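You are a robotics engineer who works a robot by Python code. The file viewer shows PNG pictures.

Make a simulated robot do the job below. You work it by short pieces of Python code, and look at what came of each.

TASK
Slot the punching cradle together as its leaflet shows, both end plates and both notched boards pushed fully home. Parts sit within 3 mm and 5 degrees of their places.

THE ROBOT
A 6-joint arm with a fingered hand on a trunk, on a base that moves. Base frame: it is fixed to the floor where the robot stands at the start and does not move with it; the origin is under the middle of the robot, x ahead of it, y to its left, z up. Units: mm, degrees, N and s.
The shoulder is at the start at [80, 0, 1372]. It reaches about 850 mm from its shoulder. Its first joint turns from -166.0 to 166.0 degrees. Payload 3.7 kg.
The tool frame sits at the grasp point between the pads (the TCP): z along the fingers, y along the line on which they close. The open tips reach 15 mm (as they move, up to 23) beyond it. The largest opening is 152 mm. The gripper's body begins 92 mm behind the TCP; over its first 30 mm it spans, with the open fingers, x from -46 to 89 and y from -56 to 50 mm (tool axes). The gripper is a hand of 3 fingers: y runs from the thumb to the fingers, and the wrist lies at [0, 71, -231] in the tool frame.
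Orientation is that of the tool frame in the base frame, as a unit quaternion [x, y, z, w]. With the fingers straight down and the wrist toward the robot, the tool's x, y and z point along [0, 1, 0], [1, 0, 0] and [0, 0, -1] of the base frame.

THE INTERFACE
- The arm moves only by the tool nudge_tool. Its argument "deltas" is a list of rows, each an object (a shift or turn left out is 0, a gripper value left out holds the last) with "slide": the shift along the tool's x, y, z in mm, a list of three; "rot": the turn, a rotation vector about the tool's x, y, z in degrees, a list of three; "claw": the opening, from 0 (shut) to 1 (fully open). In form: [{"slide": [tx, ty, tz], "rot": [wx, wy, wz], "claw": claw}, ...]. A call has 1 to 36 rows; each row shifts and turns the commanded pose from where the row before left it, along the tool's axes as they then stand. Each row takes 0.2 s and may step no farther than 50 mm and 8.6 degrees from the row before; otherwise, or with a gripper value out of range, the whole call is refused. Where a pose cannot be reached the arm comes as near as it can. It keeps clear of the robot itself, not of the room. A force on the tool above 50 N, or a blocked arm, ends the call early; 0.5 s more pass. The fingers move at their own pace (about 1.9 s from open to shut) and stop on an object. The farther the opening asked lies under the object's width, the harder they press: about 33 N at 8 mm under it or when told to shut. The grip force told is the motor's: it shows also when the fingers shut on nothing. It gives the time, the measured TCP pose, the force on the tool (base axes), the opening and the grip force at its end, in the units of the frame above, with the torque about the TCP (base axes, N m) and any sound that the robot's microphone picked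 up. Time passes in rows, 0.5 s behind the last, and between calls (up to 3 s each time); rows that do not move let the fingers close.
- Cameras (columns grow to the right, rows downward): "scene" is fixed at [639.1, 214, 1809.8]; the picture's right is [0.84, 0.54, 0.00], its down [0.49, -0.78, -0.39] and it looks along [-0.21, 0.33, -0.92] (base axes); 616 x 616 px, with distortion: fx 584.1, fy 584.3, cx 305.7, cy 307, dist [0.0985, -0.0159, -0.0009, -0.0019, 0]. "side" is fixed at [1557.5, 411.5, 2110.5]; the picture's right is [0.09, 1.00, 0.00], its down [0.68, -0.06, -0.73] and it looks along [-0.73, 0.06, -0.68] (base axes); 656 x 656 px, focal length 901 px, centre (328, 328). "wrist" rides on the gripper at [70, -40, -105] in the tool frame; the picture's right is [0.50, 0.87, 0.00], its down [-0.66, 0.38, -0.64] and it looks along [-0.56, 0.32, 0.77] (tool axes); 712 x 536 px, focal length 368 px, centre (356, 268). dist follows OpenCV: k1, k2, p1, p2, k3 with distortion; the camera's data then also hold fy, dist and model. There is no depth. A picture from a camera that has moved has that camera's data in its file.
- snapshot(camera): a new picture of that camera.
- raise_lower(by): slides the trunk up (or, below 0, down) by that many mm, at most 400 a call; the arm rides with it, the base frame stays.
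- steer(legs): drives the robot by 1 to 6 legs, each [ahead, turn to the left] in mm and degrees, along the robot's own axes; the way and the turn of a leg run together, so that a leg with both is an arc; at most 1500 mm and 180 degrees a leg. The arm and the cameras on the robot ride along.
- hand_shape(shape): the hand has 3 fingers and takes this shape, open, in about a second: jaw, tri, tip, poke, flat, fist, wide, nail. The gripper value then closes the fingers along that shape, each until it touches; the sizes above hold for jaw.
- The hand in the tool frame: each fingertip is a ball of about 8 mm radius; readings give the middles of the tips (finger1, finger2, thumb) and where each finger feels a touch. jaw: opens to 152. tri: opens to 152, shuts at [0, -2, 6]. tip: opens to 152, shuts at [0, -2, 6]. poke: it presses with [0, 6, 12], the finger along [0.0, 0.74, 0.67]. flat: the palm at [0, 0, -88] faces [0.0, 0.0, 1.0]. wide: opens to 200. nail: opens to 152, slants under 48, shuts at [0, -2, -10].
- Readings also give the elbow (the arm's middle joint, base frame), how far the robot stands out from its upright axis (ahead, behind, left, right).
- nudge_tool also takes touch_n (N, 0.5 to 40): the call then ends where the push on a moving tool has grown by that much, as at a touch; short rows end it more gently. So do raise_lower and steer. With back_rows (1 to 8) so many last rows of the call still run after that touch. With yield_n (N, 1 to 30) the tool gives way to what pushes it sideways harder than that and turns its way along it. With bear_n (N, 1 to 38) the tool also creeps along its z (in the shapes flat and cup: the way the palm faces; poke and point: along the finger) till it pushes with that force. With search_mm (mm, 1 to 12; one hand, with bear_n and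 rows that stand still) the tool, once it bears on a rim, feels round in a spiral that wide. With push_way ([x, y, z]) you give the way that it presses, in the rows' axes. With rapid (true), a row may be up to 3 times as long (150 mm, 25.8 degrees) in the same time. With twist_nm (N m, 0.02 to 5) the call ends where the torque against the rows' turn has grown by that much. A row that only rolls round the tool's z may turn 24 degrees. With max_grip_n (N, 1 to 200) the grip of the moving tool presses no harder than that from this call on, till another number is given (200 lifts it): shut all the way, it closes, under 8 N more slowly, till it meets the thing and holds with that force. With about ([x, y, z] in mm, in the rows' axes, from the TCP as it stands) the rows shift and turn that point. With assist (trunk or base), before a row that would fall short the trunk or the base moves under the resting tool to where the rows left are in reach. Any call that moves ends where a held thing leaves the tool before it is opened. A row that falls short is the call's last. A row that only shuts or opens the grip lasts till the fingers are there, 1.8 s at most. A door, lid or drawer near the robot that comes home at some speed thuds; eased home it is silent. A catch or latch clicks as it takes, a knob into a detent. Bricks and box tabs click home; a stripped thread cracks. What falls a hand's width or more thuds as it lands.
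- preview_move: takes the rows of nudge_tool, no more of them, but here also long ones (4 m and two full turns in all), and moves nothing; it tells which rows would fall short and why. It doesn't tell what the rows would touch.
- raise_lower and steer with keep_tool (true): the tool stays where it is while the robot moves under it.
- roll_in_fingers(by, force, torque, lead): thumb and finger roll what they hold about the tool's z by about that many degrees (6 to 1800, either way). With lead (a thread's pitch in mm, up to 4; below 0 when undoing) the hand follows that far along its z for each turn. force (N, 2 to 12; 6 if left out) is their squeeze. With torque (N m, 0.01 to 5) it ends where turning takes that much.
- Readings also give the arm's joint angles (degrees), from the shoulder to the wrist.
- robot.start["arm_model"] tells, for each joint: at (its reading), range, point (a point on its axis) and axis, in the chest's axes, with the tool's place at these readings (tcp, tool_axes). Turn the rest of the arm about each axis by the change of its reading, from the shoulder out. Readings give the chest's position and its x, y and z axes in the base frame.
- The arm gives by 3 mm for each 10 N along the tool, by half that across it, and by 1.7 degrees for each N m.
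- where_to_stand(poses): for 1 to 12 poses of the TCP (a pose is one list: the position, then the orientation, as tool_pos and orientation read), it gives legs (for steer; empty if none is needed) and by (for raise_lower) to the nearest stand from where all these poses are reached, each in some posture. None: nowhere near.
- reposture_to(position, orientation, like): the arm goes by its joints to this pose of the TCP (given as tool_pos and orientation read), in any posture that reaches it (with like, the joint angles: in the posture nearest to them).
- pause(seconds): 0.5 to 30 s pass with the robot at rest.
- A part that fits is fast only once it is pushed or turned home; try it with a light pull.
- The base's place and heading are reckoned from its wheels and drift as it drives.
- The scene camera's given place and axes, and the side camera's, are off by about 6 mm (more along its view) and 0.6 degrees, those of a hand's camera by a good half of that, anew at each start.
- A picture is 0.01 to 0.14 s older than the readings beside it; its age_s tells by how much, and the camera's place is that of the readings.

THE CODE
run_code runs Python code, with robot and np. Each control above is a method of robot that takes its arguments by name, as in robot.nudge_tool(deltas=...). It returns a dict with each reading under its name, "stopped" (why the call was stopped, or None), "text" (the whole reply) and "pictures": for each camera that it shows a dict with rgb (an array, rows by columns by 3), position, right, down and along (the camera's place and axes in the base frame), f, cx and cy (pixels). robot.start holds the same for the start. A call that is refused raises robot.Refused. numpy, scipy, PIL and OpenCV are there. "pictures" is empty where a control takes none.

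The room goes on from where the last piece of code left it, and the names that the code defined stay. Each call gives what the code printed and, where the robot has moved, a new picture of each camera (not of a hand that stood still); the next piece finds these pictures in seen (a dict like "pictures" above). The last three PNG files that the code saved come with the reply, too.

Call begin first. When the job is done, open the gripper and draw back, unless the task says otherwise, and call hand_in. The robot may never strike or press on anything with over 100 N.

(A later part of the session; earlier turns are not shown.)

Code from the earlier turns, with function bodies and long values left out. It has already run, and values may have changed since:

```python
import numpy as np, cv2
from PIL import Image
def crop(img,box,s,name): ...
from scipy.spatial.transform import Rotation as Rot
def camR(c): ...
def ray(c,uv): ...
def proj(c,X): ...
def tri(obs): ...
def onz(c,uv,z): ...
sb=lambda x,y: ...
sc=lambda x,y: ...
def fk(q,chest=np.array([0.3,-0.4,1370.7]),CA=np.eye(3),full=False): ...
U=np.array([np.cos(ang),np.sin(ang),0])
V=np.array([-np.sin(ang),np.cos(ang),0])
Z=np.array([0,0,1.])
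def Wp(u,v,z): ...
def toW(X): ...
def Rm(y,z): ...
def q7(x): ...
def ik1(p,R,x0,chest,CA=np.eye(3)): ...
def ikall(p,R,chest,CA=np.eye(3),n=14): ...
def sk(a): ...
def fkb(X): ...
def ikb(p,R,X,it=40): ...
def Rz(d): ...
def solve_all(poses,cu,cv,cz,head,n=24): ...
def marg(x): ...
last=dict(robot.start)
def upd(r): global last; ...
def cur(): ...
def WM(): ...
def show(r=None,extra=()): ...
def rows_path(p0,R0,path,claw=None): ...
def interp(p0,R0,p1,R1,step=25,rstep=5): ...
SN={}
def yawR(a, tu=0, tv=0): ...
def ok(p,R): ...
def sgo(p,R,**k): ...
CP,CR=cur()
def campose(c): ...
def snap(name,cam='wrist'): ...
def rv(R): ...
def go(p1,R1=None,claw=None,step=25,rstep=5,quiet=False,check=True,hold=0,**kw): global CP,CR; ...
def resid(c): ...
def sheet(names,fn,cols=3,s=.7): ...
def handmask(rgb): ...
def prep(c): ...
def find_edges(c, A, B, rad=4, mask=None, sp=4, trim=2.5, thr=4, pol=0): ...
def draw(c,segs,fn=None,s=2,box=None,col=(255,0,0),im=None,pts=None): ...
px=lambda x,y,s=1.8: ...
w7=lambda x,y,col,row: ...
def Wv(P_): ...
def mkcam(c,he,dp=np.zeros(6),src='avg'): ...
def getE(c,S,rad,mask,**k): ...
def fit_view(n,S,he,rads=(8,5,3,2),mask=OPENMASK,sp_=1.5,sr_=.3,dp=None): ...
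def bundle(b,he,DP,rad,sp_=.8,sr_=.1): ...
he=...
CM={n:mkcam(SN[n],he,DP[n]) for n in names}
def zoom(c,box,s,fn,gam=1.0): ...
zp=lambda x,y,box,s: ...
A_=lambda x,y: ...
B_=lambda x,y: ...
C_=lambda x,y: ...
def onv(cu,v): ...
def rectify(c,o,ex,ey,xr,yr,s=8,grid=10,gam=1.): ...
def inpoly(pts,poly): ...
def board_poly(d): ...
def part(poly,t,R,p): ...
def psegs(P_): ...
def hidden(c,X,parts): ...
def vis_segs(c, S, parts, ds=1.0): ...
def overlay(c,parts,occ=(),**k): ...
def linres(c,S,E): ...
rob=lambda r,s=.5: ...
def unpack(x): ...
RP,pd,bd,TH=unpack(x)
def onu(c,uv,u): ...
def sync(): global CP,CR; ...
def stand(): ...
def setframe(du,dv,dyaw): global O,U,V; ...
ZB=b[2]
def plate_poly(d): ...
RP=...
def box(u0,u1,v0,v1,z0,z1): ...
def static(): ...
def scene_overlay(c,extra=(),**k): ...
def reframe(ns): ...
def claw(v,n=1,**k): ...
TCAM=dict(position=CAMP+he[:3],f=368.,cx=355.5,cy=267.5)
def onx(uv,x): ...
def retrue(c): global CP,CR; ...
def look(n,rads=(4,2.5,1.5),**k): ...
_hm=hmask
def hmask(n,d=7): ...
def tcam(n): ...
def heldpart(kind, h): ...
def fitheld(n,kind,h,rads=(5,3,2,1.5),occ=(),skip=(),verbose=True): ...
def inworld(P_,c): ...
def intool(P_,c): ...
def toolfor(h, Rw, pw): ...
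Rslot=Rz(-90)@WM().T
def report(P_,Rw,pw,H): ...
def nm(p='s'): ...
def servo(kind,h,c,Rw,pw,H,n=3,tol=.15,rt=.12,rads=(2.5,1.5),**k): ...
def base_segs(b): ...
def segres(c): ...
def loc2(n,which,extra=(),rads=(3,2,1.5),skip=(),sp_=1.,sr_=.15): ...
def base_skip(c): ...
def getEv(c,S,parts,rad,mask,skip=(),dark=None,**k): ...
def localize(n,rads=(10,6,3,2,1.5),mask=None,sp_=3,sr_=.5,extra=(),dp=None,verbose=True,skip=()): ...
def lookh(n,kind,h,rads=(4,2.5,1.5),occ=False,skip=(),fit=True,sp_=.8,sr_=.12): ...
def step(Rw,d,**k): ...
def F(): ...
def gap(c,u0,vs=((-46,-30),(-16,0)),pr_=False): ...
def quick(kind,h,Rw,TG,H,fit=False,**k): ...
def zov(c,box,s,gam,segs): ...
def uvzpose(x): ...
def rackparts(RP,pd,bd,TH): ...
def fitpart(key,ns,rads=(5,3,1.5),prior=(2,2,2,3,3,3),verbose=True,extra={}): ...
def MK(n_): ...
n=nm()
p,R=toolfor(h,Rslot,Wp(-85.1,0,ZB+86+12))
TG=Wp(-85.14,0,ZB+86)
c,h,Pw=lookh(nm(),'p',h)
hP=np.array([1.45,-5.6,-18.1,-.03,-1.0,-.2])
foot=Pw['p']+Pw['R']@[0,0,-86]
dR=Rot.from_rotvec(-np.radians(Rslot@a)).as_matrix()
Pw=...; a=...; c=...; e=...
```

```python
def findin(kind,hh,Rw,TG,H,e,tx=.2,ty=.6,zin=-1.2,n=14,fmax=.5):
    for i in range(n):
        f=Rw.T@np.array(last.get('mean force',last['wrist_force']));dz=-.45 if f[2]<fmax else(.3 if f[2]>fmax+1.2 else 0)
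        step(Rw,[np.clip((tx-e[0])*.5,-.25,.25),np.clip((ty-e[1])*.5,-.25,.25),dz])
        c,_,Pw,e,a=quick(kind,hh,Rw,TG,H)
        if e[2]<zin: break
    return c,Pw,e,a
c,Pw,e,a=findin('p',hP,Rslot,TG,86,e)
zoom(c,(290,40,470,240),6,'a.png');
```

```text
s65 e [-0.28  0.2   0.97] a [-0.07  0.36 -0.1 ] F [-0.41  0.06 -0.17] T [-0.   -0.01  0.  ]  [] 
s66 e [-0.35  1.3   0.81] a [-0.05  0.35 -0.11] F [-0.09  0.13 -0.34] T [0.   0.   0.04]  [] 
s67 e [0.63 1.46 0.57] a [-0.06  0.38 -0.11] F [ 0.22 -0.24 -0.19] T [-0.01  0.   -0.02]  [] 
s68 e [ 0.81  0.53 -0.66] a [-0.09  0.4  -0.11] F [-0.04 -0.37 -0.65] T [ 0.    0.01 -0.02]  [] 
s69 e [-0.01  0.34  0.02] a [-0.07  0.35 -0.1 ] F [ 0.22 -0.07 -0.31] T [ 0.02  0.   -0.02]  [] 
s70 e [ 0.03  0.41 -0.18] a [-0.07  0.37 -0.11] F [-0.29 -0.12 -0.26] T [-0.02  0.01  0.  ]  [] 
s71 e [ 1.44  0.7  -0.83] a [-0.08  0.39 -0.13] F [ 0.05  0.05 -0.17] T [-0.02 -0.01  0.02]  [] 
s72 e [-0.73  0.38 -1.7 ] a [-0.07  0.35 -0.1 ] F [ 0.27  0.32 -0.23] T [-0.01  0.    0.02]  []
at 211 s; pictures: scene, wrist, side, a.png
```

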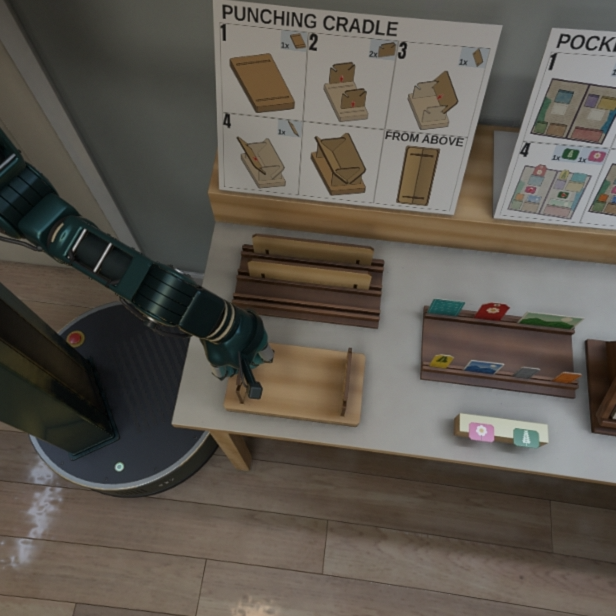

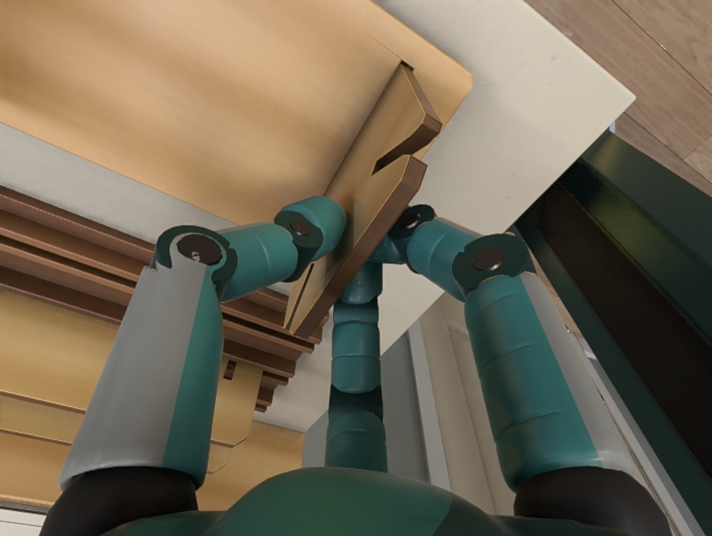

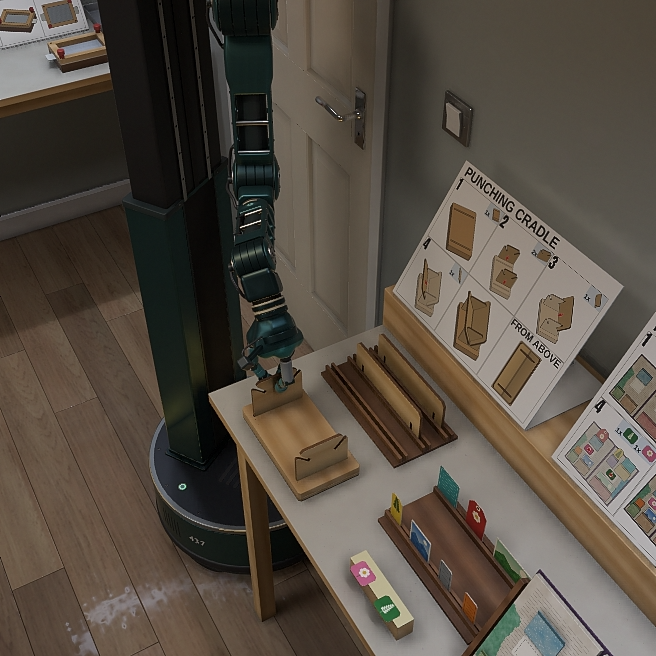

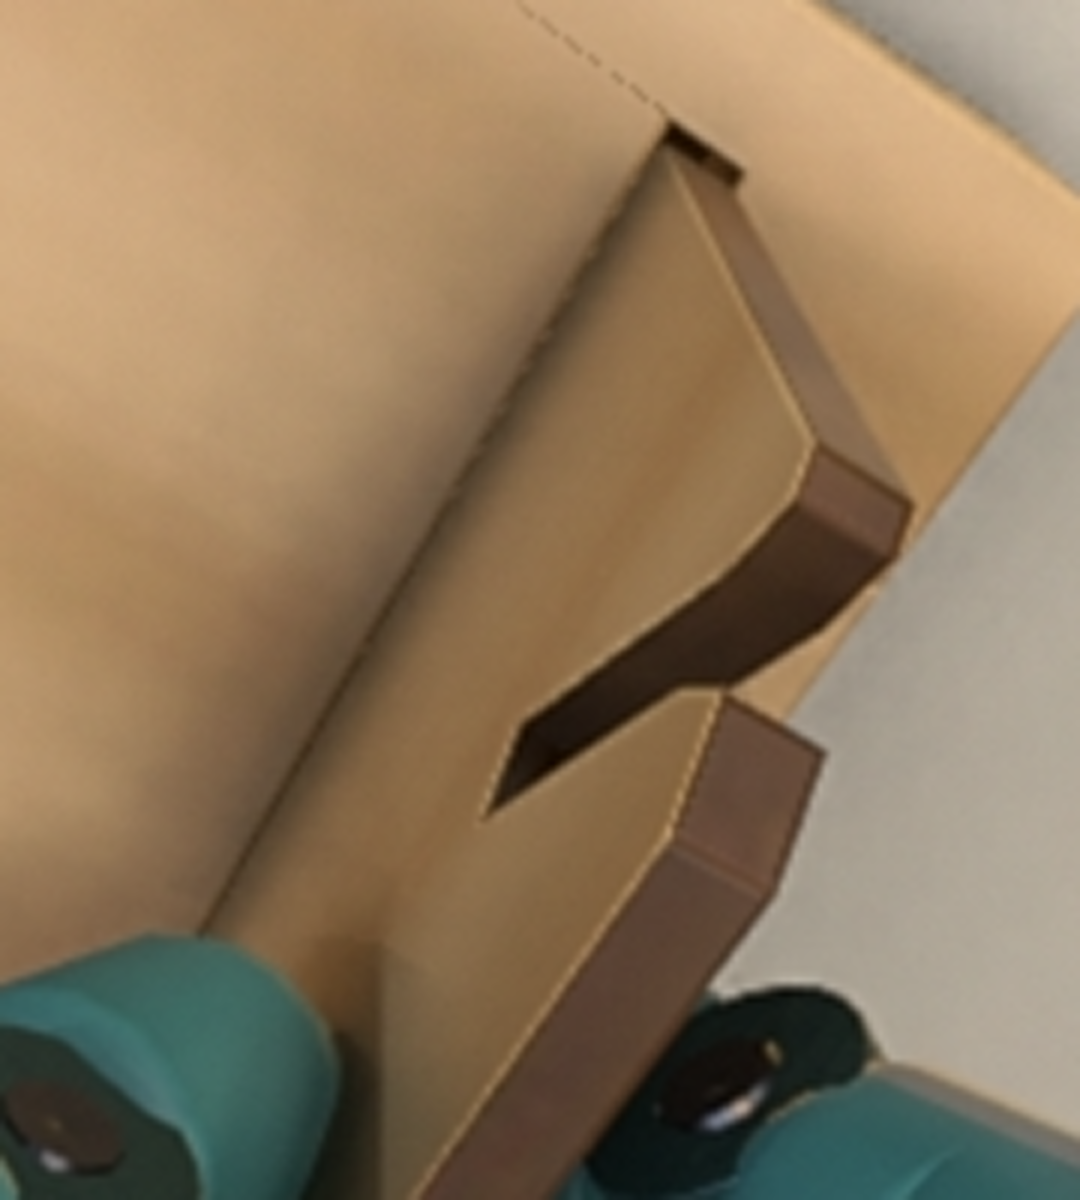

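```python
step(Rslot,[.4,0,0],hold=1)
for i in range(14):
    step(Rslot,[0,0,-1.5]);c,_,Pw,e,a=quick('p',hP,Rslot,TG,86)
    if np.linalg.norm(F())>(3.5 if e[2]>-12 else 9): break
```

```text
s73 e [-0.56  0.52 -2.88] a [-0.06  0.36 -0.1 ] F [-0.06 -0.04 -0.56] T [-0.    0.02 -0.02]  [] 
s74 e [ 0.27  0.55 -4.57] a [-0.05  0.41 -0.12] F [-0.09  0.39 -0.07] T [ 0.01 -0.03  0.01]  [] 
s75 e [ 0.23  0.94 -6.21] a [-0.06  0.4  -0.13] F [ 0.03 -0.4  -0.65] T [ 0.01  0.   -0.04]  [] 
s76 e [ 0.27  0.87 -7.45] a [-0.07  0.41 -0.12] F [-0.17 -0.26 -0.26] T [ 0.01  0.02 -0.05]  [] 
s77 e [-0.59  0.82 -8.57] a [-0.06  0.39 -0.12] F [ 0.05 -0.09 -0.01] T [-0.01  0.02  0.01]  [] 
s78 e [  0.44   0.95 -10.51] a [-0.04  0.42 -0.14] F [ 0.12 -0.1   0.03] T [ 0.03 -0.03  0.01]  [] 
s79 e [  1.95   1.17 -11.28] a [-0.04  0.38 -0.15] F [ 0.   -0.38 -0.21] T [-0.01 -0.02 -0.03]  [] 
s80 e [  0.48   0.4  -13.81] a [-0.03  0.39 -0.13] F [ 0.09  0.06 -0.01] T [-0.02 -0.01 -0.01]  [] 
s81 e [  0.28   0.4  -14.19] a [ 0.01  0.37 -0.14] F [-1.23 -0.37  1.77] T [ 0.04 -0.02 -0.02]  [] 
s82 e [  0.33  -0.07 -14.29] a [ 0.23  0.32 -0.14] F [-0.57  0.82  4.68] T [ 0.08 -0.02 -0.01]  [] 
s83 e [  0.35   0.39 -14.4 ] a [ 0.24  0.3  -0.15] F [-1.02  0.06  6.65] T [0.01 0.   0.  ]  [] 
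s84 e [  0.38   0.58 -14.48] a [ 0.25  0.26 -0.16] F [-0.75 -0.74  9.05] T [ 0.04 -0.03  0.01]  []
at 224 s; pictures: scene, wrist, side
```

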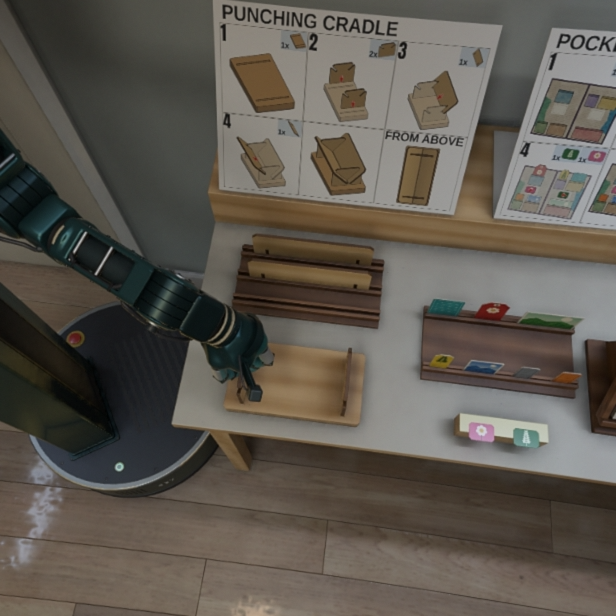

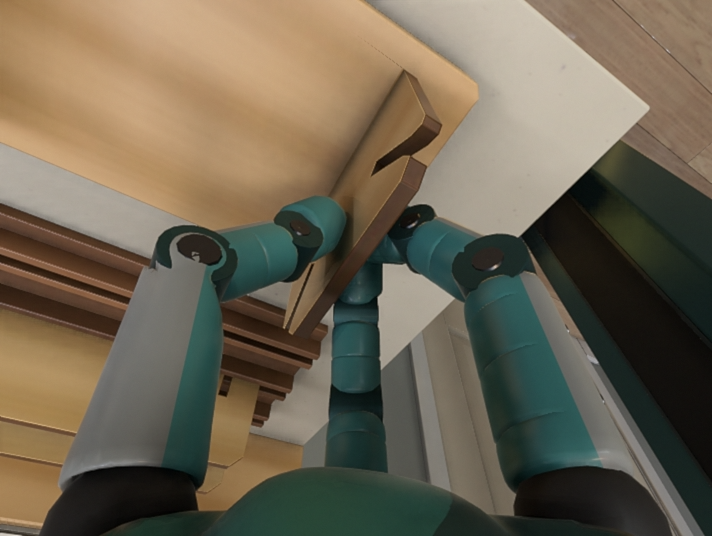

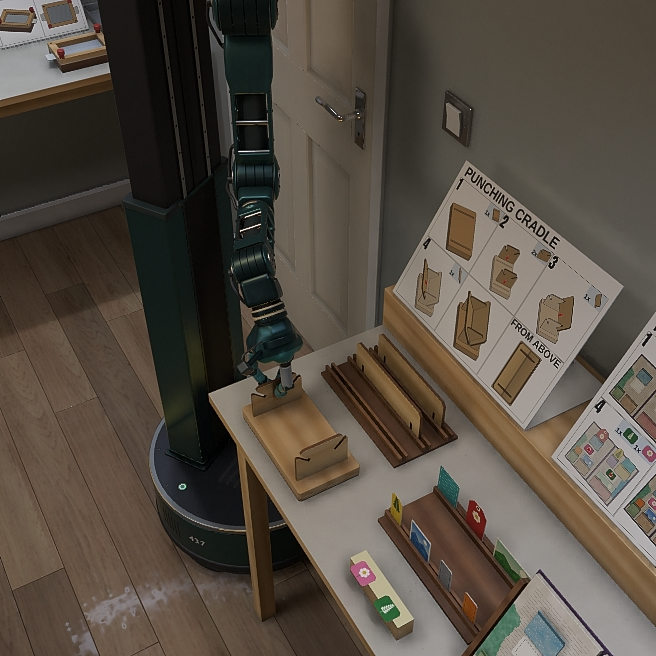

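```python
step(Rslot,[0,0,3.8]);print(F())
claw(.2,2)
go(CP+55*Z,step=8,hold=1,quiet=True)
RP['PL']=np.array([-84.8,0,ZB+72,0,0,-90.]);SKIP=[0,1,2,3,6,7,8,9]
claw(1,1)
ns=[]
for p,R in[(Wp(-20,-50,960),yawR(88)),(Wp(70,-30,965),yawR(65)),(Wp(95,30,965),yawR(30)),(Wp(80,70,965),yawR(10)),(Wp(0,60,965),yawR(15))]:
    try: go(p,R,quiet=True,hold=3)
    except RuntimeError as ex: print(str(ex)[:150]);continue
    n=nm();snap(n);ns.append(n)
for it in range(2):
    for n in ns: localize(n,rads=(4,2.5,1.5),sp_=.8,sr_=.12,verbose=it==1)
    fitpart('PL',ns);fitpart('PR',ns)
ims=[scene_overlay(CM[n],s=1) for n in ns]
while len(ims)<6: ims.append(ims[0]*0)
Image.fromarray(np.vstack([np.hstack(ims[:2]),np.hstack(ims[2:4]),np.hstack(ims[4:6])])).save('a.png')
```

```text
[0.07 0.05 2.8 ]
t 227.3 uvz [-89.94   2.26 894.8 ] y [-1.0, 0.007, -0.001] z [0.001, -0.009, -1.0] F [ 0.25  0.77 -0.3 ] T [ 0.01 -0.02  0.02] open 31.5 grip 0.1 q [59.8, -2.2, 0.0, 99.3, 18.9, -61.4, 149.1] stop None
    mean force : [-0.06, 0.11, 1.17]
    fingertips : [[19.8, 11.6, 6.1], [-20.1, 11.2, 6.1], [0.3, -24.1, 5.7]]
    joints allow a turn about the tool's z of : [10.0, -90.0]
t 230.9 uvz [-90.21   0.73 949.7 ] y [-1.0, 0.007, -0.001] z [0.001, -0.009, -1.0] F [ 0.31 -0.04 -1.2 ] T [0.03 0.02 0.01] open 151.3 grip 0.0 q [59.9, -1.3, 0.0, 110.4, 17.4, -72.9, 153.0] stop None
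    mean force : [0.2, 0.13, 0.31]
    fingertips : [[72.8, 41.5, 7.4], [-73.5, 41.4, 6.3], [0.1, -84.7, 6.1]]
    joints allow a turn about the tool's z of : [10.0, -70.0]
PL [-84.74  -0.17 913.66   0.09   0.07 -90.18] sd [0.06 0.03 0.05 0.09 0.05 0.05] med 0.21
PR [ 85.74  -0.44 914.1   -0.12  -0.1  -89.96] sd [0.01 0.03 0.04 0.04 0.05 0.02] med 0.2
s85 dp [-0.11  0.22  1.16 -0.14  0.18  0.07] n 738 med 0.23 | true-cmd [-1.52 -1.7   2.16] [-0.16  0.01  0.05]
s86 dp [ 0.61  0.01  0.56 -0.07  0.19 -0.01] n 659 med 0.22 | true-cmd [-2.25 -2.25  2.76] [-0.22 -0.07 -0.23]
s87 dp [ 0.82  1.18 -0.57 -0.07  0.12  0.06] n 614 med 0.18 | true-cmd [-0.87 -1.7   1.07] [-0.35  0.08 -0.01]
s88 dp [ 1.16  0.77 -0.58  0.07  0.14 -0.01] n 600 med 0.2 | true-cmd [-0.6  -1.08  1.55] [-0.22  0.08 -0.07]
s89 dp [ 0.37  1.8   0.3  -0.16  0.12  0.13] n 553 med 0.26 | true-cmd [-0.46  0.32  0.53] [-0.45  0.17 -0.12]
PL [-84.75  -0.19 913.59   0.08   0.04 -90.12] sd [0.06 0.03 0.05 0.09 0.05 0.05] med 0.21
PR [ 85.73  -0.5  914.06  -0.22   0.04 -90.01] sd [0.01 0.03 0.04 0.04 0.05 0.02] med 0.22
at 240 s; pictures: scene, wrist, side, a.png
```

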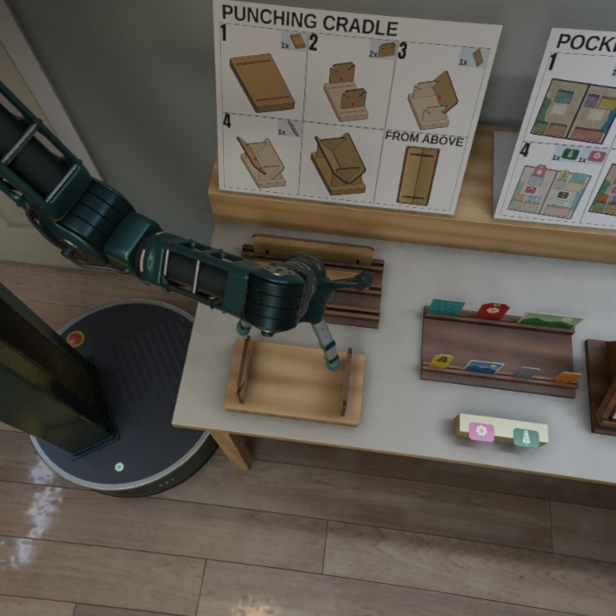

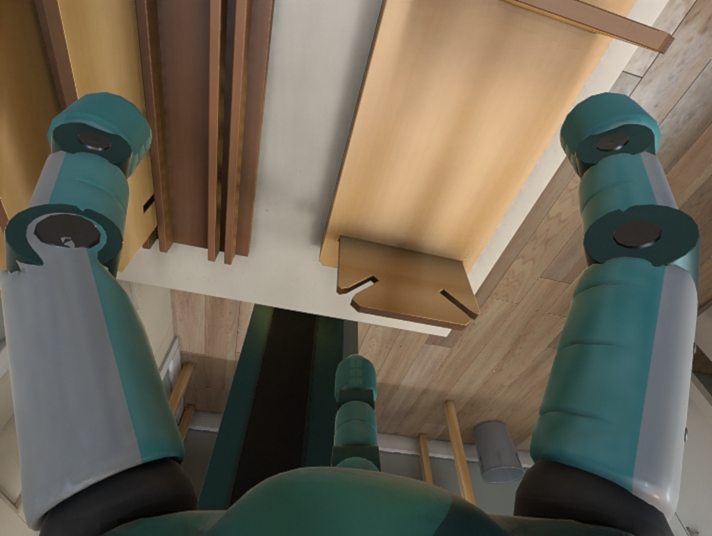

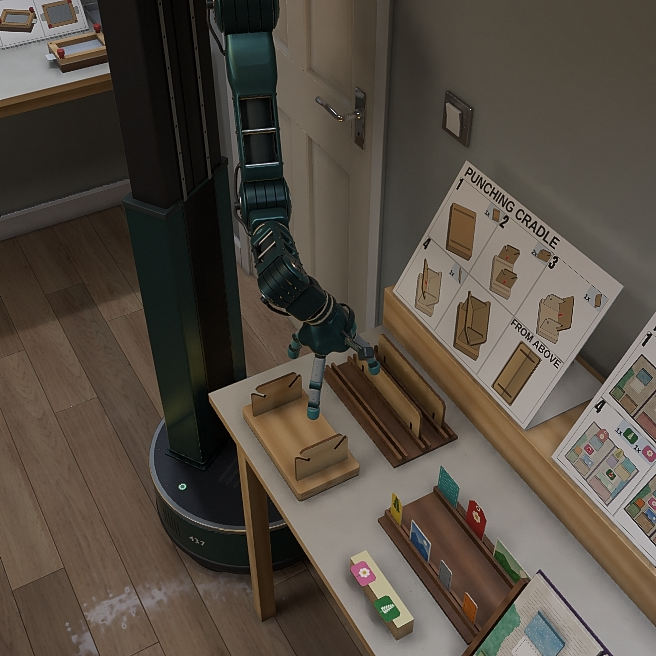

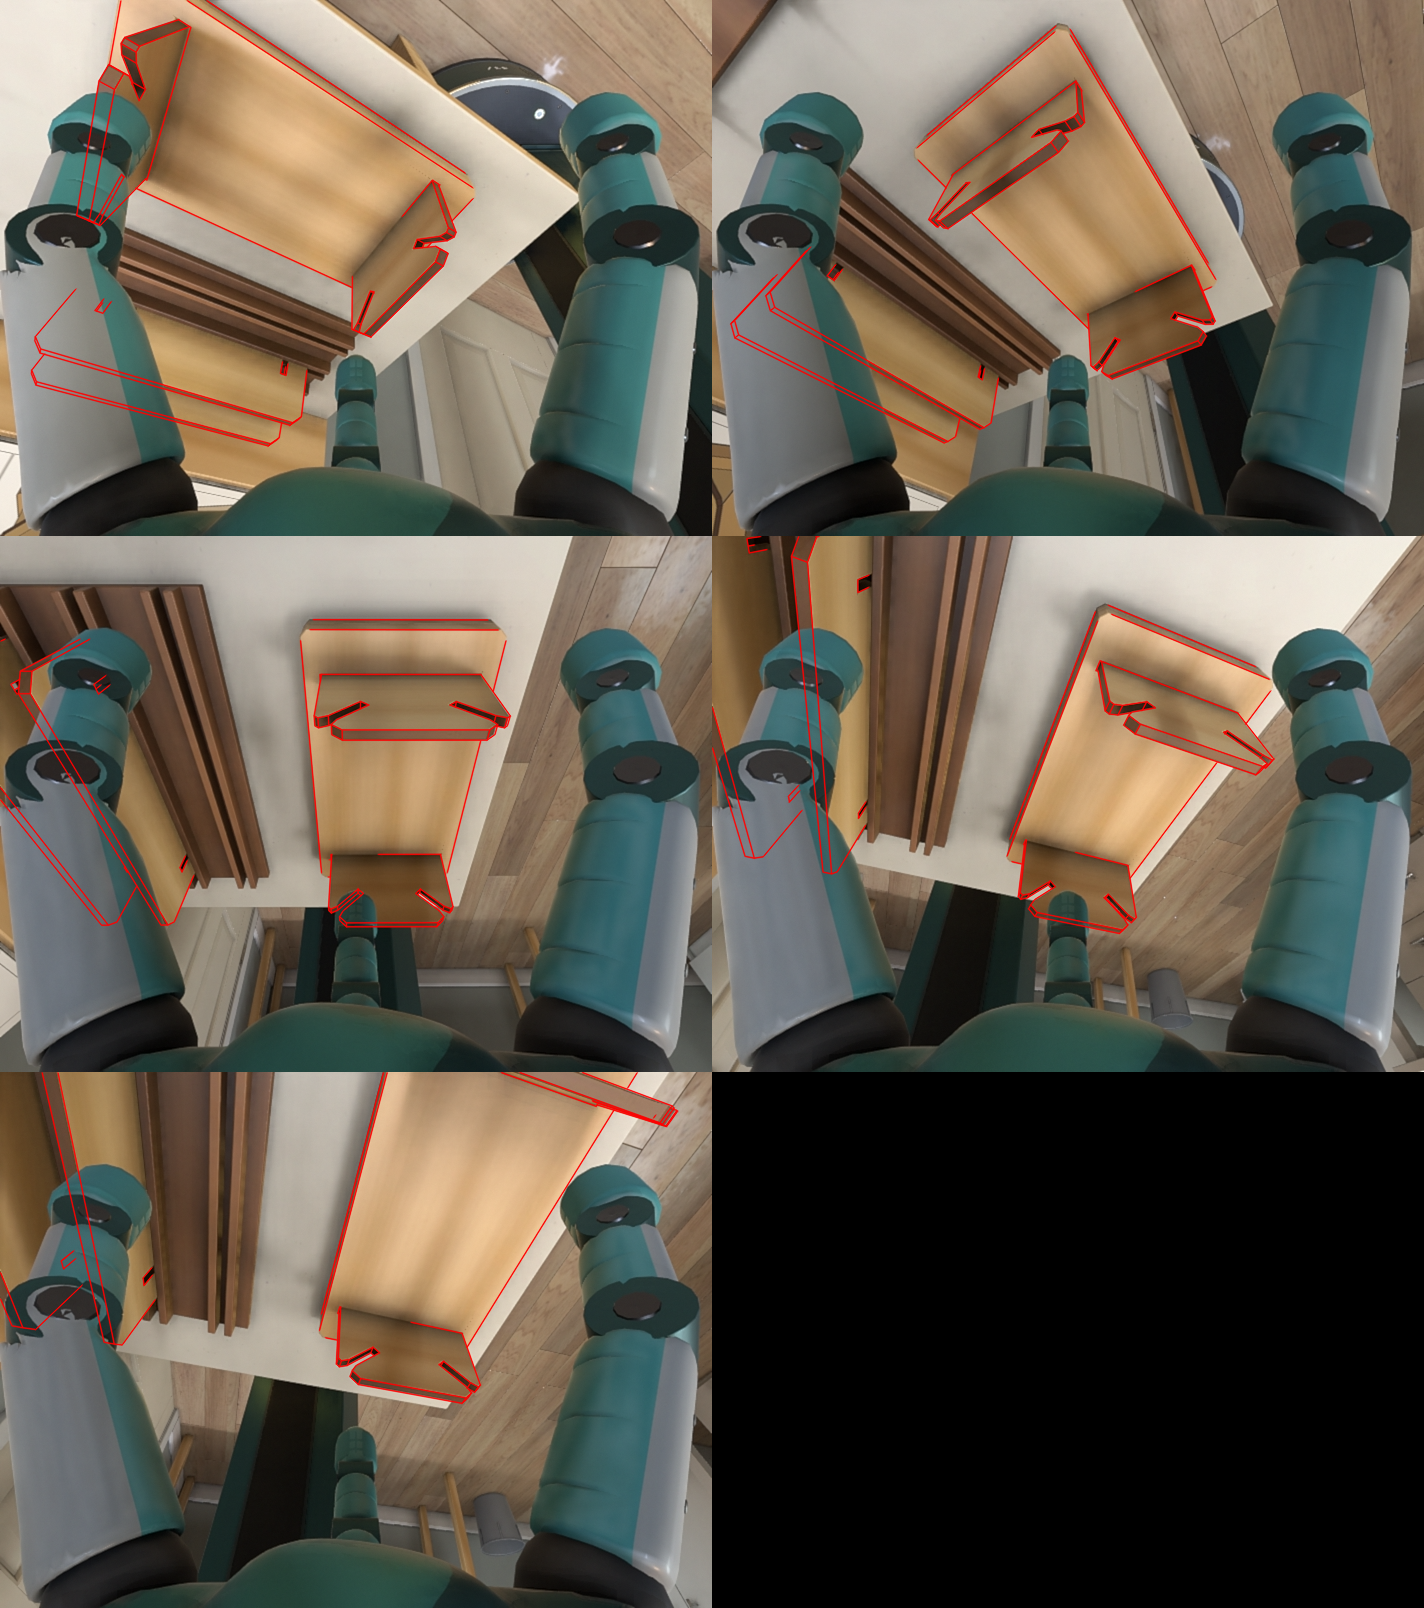

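```python
bd[5]=76.3
s2=np.sqrt(.5)
def boardhome(side):
    # side +1: far, -1: near ; returns R (x along U, z up the slot), position of top-edge middle
    pl,pr=RP['PL'],RP['PR'];zt=(pl[2]+pr[2])/2;vm=(pl[1]+pr[1])/2;um=(pl[0]+pr[0])/2
    zb=(side*V+Z)*s2;R=np.stack([U,np.cross(zb,U),zb],1)
    return R,Wp(um,vm+side*pd[2],zt+pd[3])+zb*bd[4]
ims=[]
for side in(1,-1):
  for off in(0,25,38):
    Rw,pw=boardhome(side);hh=np.array([-off,-5.6,-17,0,0,0]);p,R=toolfor(hh,Rw,pw+Rw[:,2]*62)
    M=camR(TCAM)@R.T;cc=dict(position=p+R@TCAM['position'],right=M[0],down=M[1],along=M[2],f=368.,cx=355.5,cy=267.5,P=p,R=R)
    m=_hm('s84',1);cv2.fillPoly(m,[np.array([(60,500),(140,270),(160,230),(225,235),(222,300),(205,480)])],1);cc['rgb']=np.repeat((255-m*110)[...,None],3,2).astype(np.uint8)
    sv=RP.pop('b2');ims.append(scene_overlay(cc,[inworld(heldpart('b',hh),cc)],s=1,box=(120,0,620,420)));RP['b2']=sv
    print(side,off,toW(p))
Image.fromarray(np.vstack([np.hstack(ims[:3]),np.hstack(ims[3:])])).save('a.png')
```

```text
1 0 [  0.49  84.07 951.68]
1 25 [ 25.49  84.07 951.68]
1 38 [ 38.49  84.07 951.68]
-1 0 [  0.49 -92.68 943.77]
-1 25 [ 25.49 -92.68 943.77]
-1 38 [ 38.49 -92.68 943.77]
at 240 s; pictures: a.png
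```

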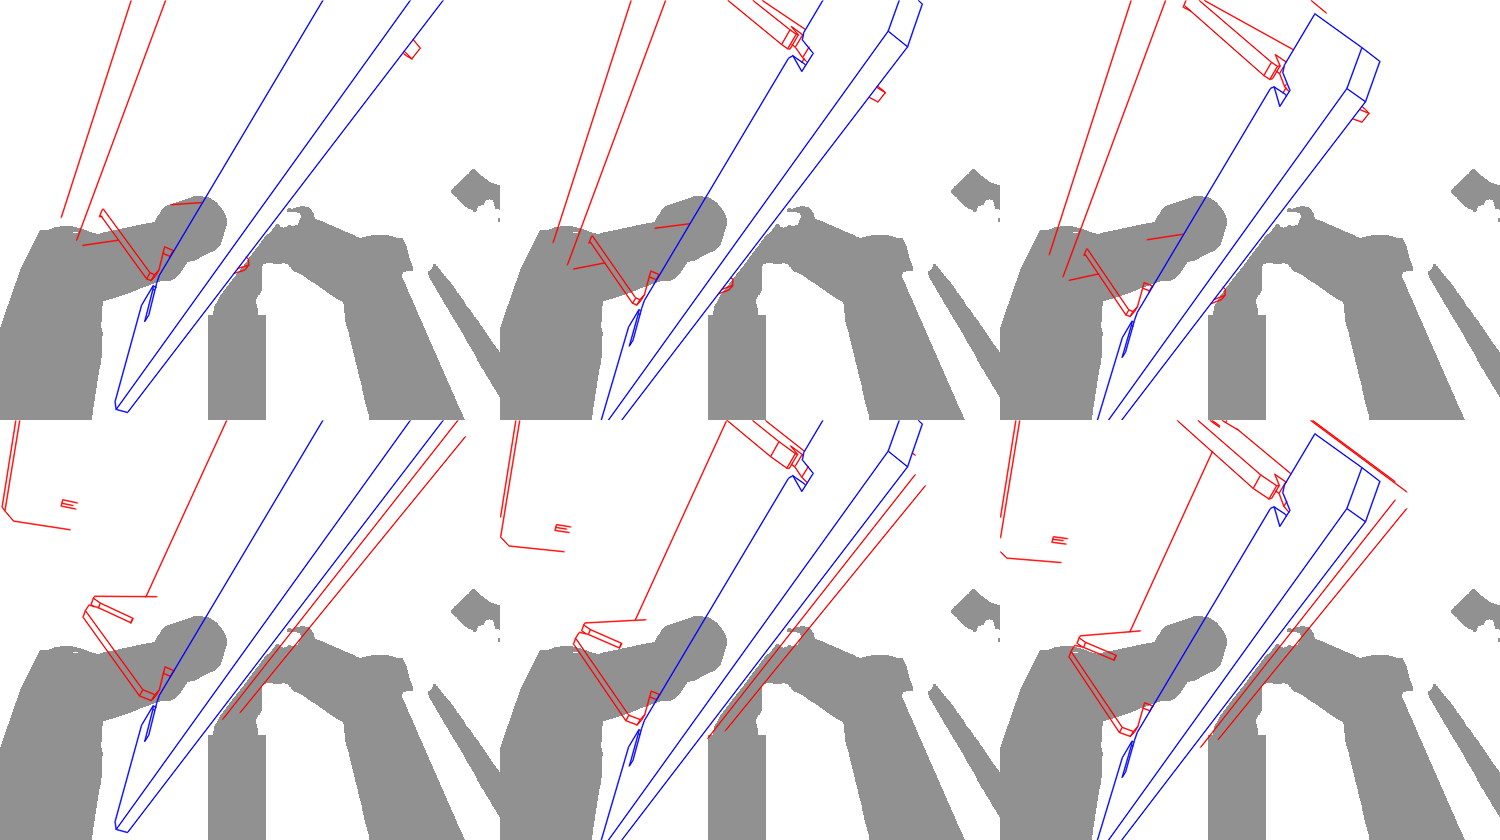

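```python
c=CM[ns[-1]];retrue(c)
go(Wp(28,160,960),yawR(0),claw=.19,quiet=True)
go(Wp(28,234.6,925),yawR(0),hold=2,quiet=True)
c=look(nm());print(toW(c['P']));retrue(c)
scene_overlay(c,s=1.6,fn='a.png');
```

```text
s90 dp [ 0.96  0.07 -0.44 -0.01  0.2  -0.11] n 730 med 0.16 | true-cmd [-0.15 -1.32  1.01] [ 0.33 -0.22 -0.36]
[ 27.85 233.28 926.01]
at 243 s; pictures: scene, wrist, side, a.png
```

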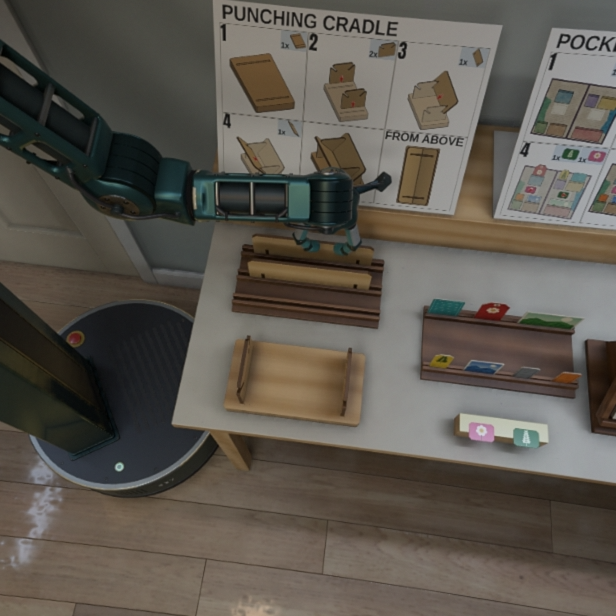

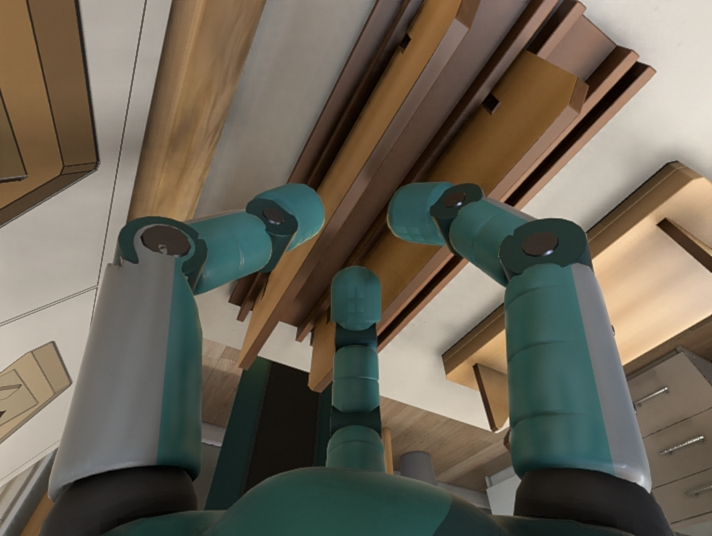

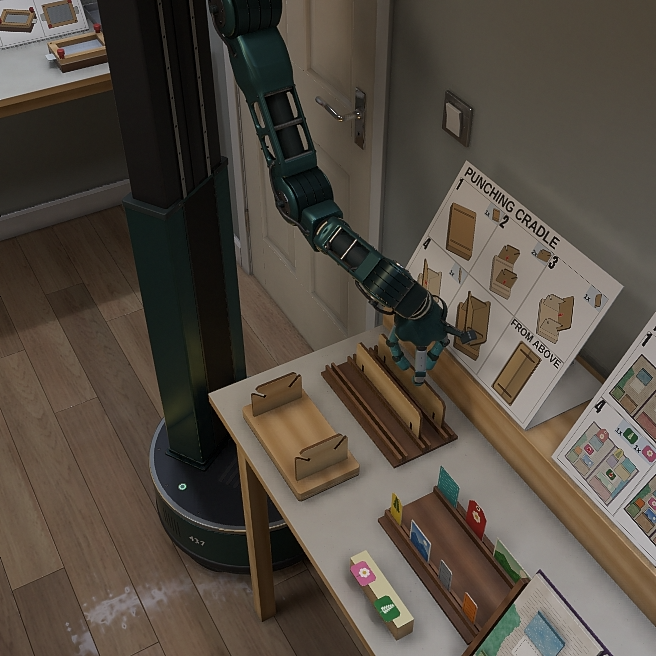

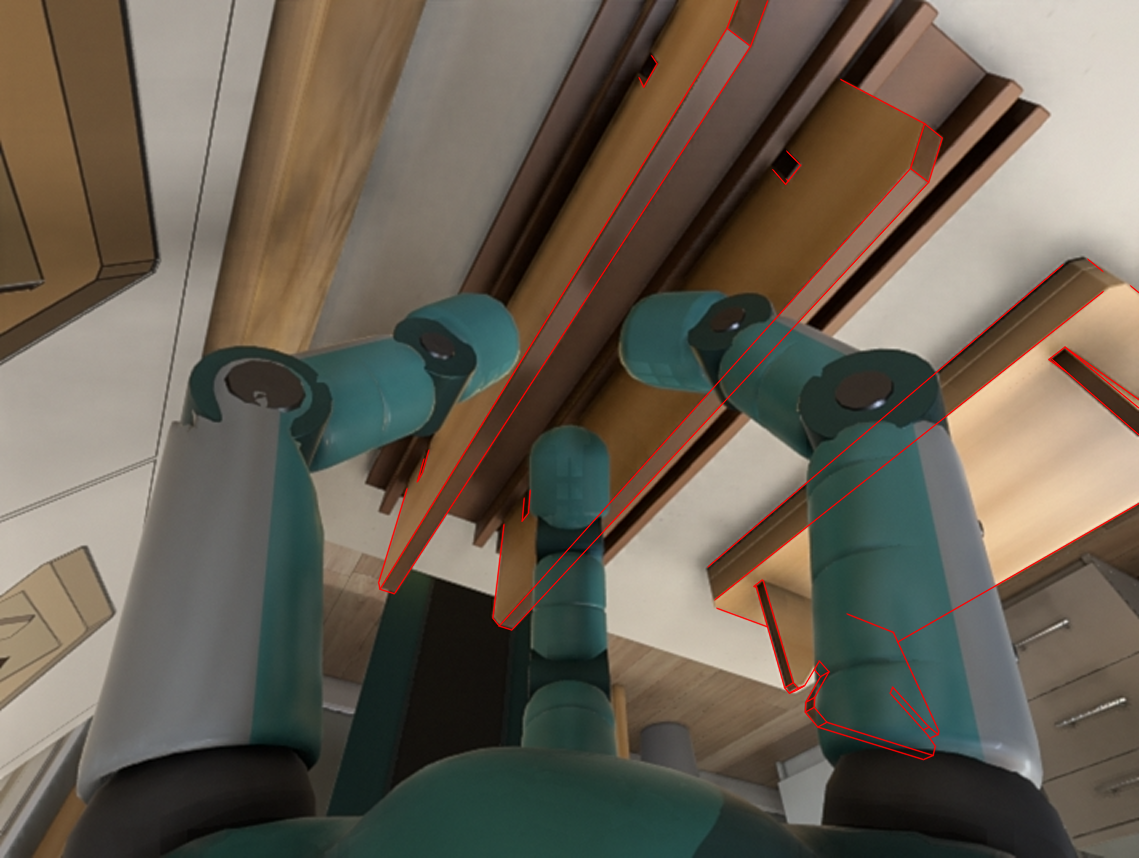

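```python
print('ledge foot',toW(onz(c,(233,100),819.5)),'leaflet foot',toW(onz(c,(150,100),910)))
go(Wp(28,234.9,912),yawR(0),hold=2,quiet=True)
c=look(nm());print(toW(c['P']));retrue(c)
go(Wp(28,235.1,885.7),yawR(0),step=5,touch_n=4)
c=look(nm());print(toW(c['P']),WM()@rv(c['R']@yawR(0).T))
```

```text
ledge foot [ 13.33 304.67 819.5 ] leaflet foot [ 35.89 315.1  910.  ]
s91 dp [ 0.69  0.51 -0.66  0.13  0.17 -0.13] n 765 med 0.19 | true-cmd [ 0.48 -0.32  0.09] [-0.02  0.13  0.14]
[ 28.48 234.58 912.09]
t 245.3 uvz [ 25.27 234.41 886.8 ] y [0.004, -1.0, 0.002] z [-0.0, -0.002, -1.0] F [ 0.64 -0.74  0.3 ] T [ 0.01 -0.    0.02] open 28.9 grip 0.0 q [28.8, 26.9, 0.0, 56.6, 40.3, -82.9, 88.5] stop None
    joints allow a turn about the tool's z of : [70.0, -40.0]
s92 dp [ 1.22  0.32  0.26  0.15  0.05 -0.05] n 776 med 0.25 | true-cmd [-1.53  0.02  0.68] [0.09 0.07 0.21]
[ 26.47 235.12 886.38] [0.09 0.07 0.21]
at 245 s; pictures: scene, wrist, side
```

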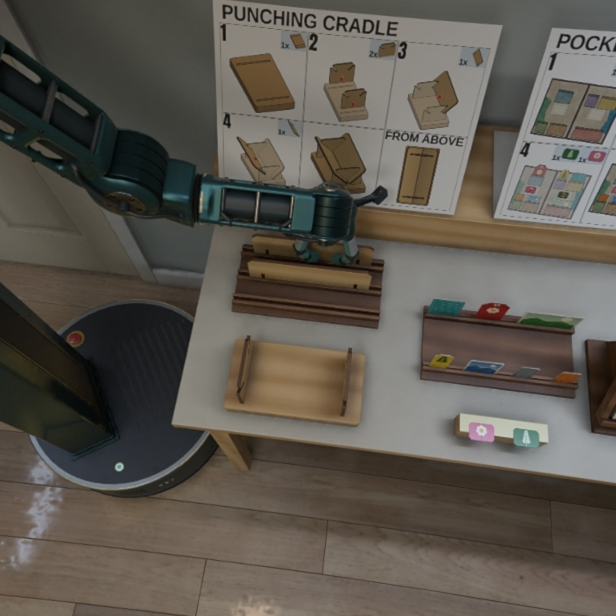

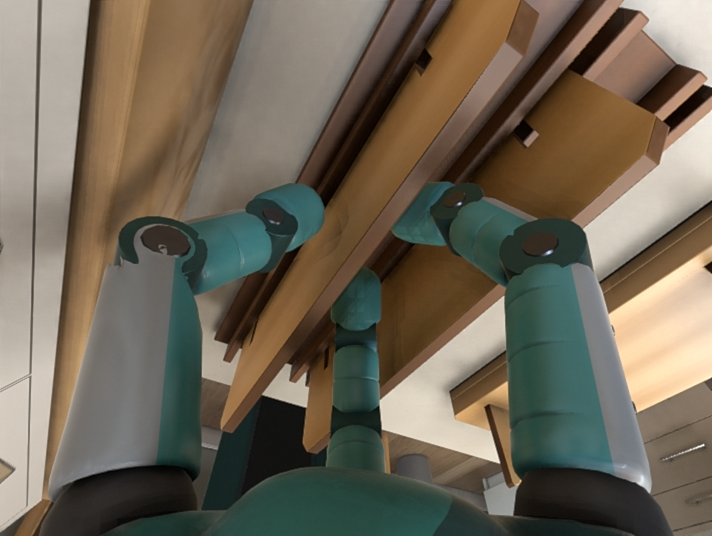

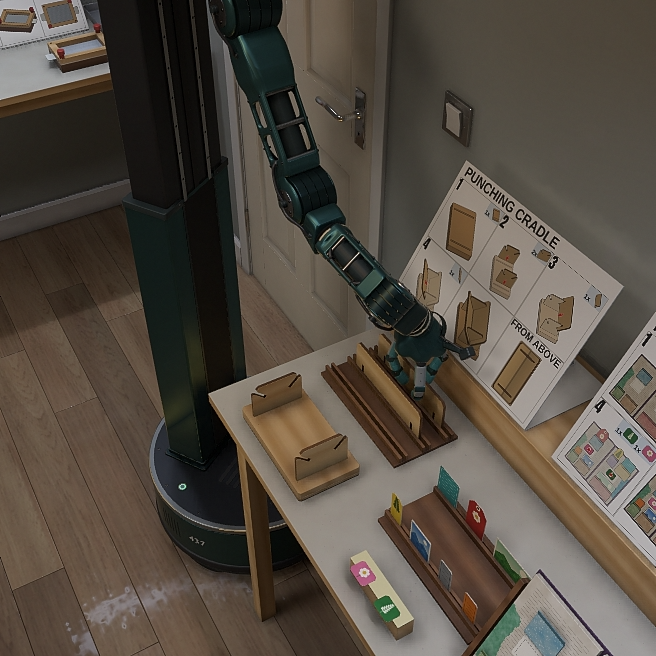

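```python
retrue(c)
claw(.12,1);r=claw(0,3)
RP.pop('b2')
n=nm();snap(n);c0=mkcam(SN[n],he);oc=[intool(p_,c0) for p_ in static()[1]]
h0=fitheld(n,'b',[-26.5,-5.3,-16.3,0,0,0],occ=oc)
go(CP+8*Z,step=2,hold=3)
n=nm();snap(n);c0=mkcam(SN[n],he);h=fitheld(n,'b',h0,occ=[intool(p_,c0) for p_ in static()[1]])
if abs(h[4]-h0[4])<3:
    go(CP+30*Z,step=5,hold=3)
    n=nm();snap(n);c0=mkcam(SN[n],he);h=fitheld(n,'b',h)
c,_,Pw=lookh(n,'b',h,fit=False)
scene_overlay(c,[Pw],s=2,fn='a.png');zoom(c,(380,0,560,120),7,'b.png',.7);
```

```text
t 246.3 uvz [ 25.14 234.36 886.9 ] y [0.004, -1.0, 0.002] z [-0.0, -0.002, -1.0] F [-1.29 -0.39  0.9 ] T [ 0.01  0.03 -0.01] open 18.5 grip 0.0 q [28.8, 26.9, 0.0, 56.7, 40.2, -82.9, 88.5] stop None
    mean force : [0.08, -0.05, -0.05]
    fingertips : [[14.8, 8.4, 5.5], [-14.7, 7.7, 6.2], [-0.6, -16.7, 5.5]]
    joints allow a turn about the tool's z of : [70.0, -40.0]
t 247.8 uvz [ 25.01 234.31 886.7 ] y [0.004, -1.0, 0.002] z [-0.0, -0.002, -1.0] F [-0.03 -0.54  0.7 ] T [-0.    0.01 -0.04] open 6.3 grip 33.2 q [28.8, 26.9, 0.0, 56.7, 40.2, -82.9, 88.5] stop None
    mean force : [-0.11, 0.12, 0.13]
    fingertips : [[5.0, 3.5, 5.0], [-4.7, 3.2, 3.5], [-0.1, -13.0, 6.2]]
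    touch : [None, None, [0.5, -7.3, 6.1]]
    joints allow a turn about the tool's z of : [70.0, -40.0]
s93 held [-26.65  -5.74 -17.02  -0.45   0.13   0.11] sd [0.05 0.07 0.17 0.07 0.08 0.03] 521 0.16
t 249.3 uvz [ 25.13 234.58 893.9 ] y [0.004, -1.0, 0.004] z [0.001, -0.004, -1.0] F [ 0.42 -0.53 -0.3 ] T [-0.05 -0.01 -0.03] open 6.3 grip 32.8 q [28.7, 26.6, 0.0, 58.8, 40.0, -84.2, 89.7] stop None
    mean force : [0.21, -0.62, -0.19]
    touch : [None, None, [0.5, -7.5, 5.7]]
    joints allow a turn about the tool's z of : [70.0, -50.0]
s94 held [-27.51  -6.66 -18.7   -1.09   1.5    0.  ] sd [0.02 0.05 0.14 0.06 0.06 0.02] 569 0.16
t 251.2 uvz [ 26.25 234.83 923.5 ] y [0.004, -1.0, 0.004] z [0.001, -0.004, -1.0] F [-0.36  0.17  0.1 ] T [-0.04 -0.01  0.  ] open 6.3 grip 32.8 q [28.8, 25.7, 0.0, 67.0, 39.9, -89.7, 94.3] stop None
    mean force : [0.0, 0.12, -0.62]
    touch : [None, None, [-0.1, -7.4, 5.9]]
    joints allow a turn about the tool's z of : [70.0, -80.0]
s95 held [-27.45  -6.28 -18.19  -0.63   1.31   0.01] sd [0.03 0.06 0.15 0.03 0.05 0.02] 688 0.17
s95 dp [ 0.28  1.01 -0.22  0.22 -0.    0.02] n 395 med 0.16 | true-cmd [ 0.64  0.45 -1.08] [-0.04 -0.12  0.12]
at 251 s; pictures: scene, wrist, side, a.png, b.png
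```

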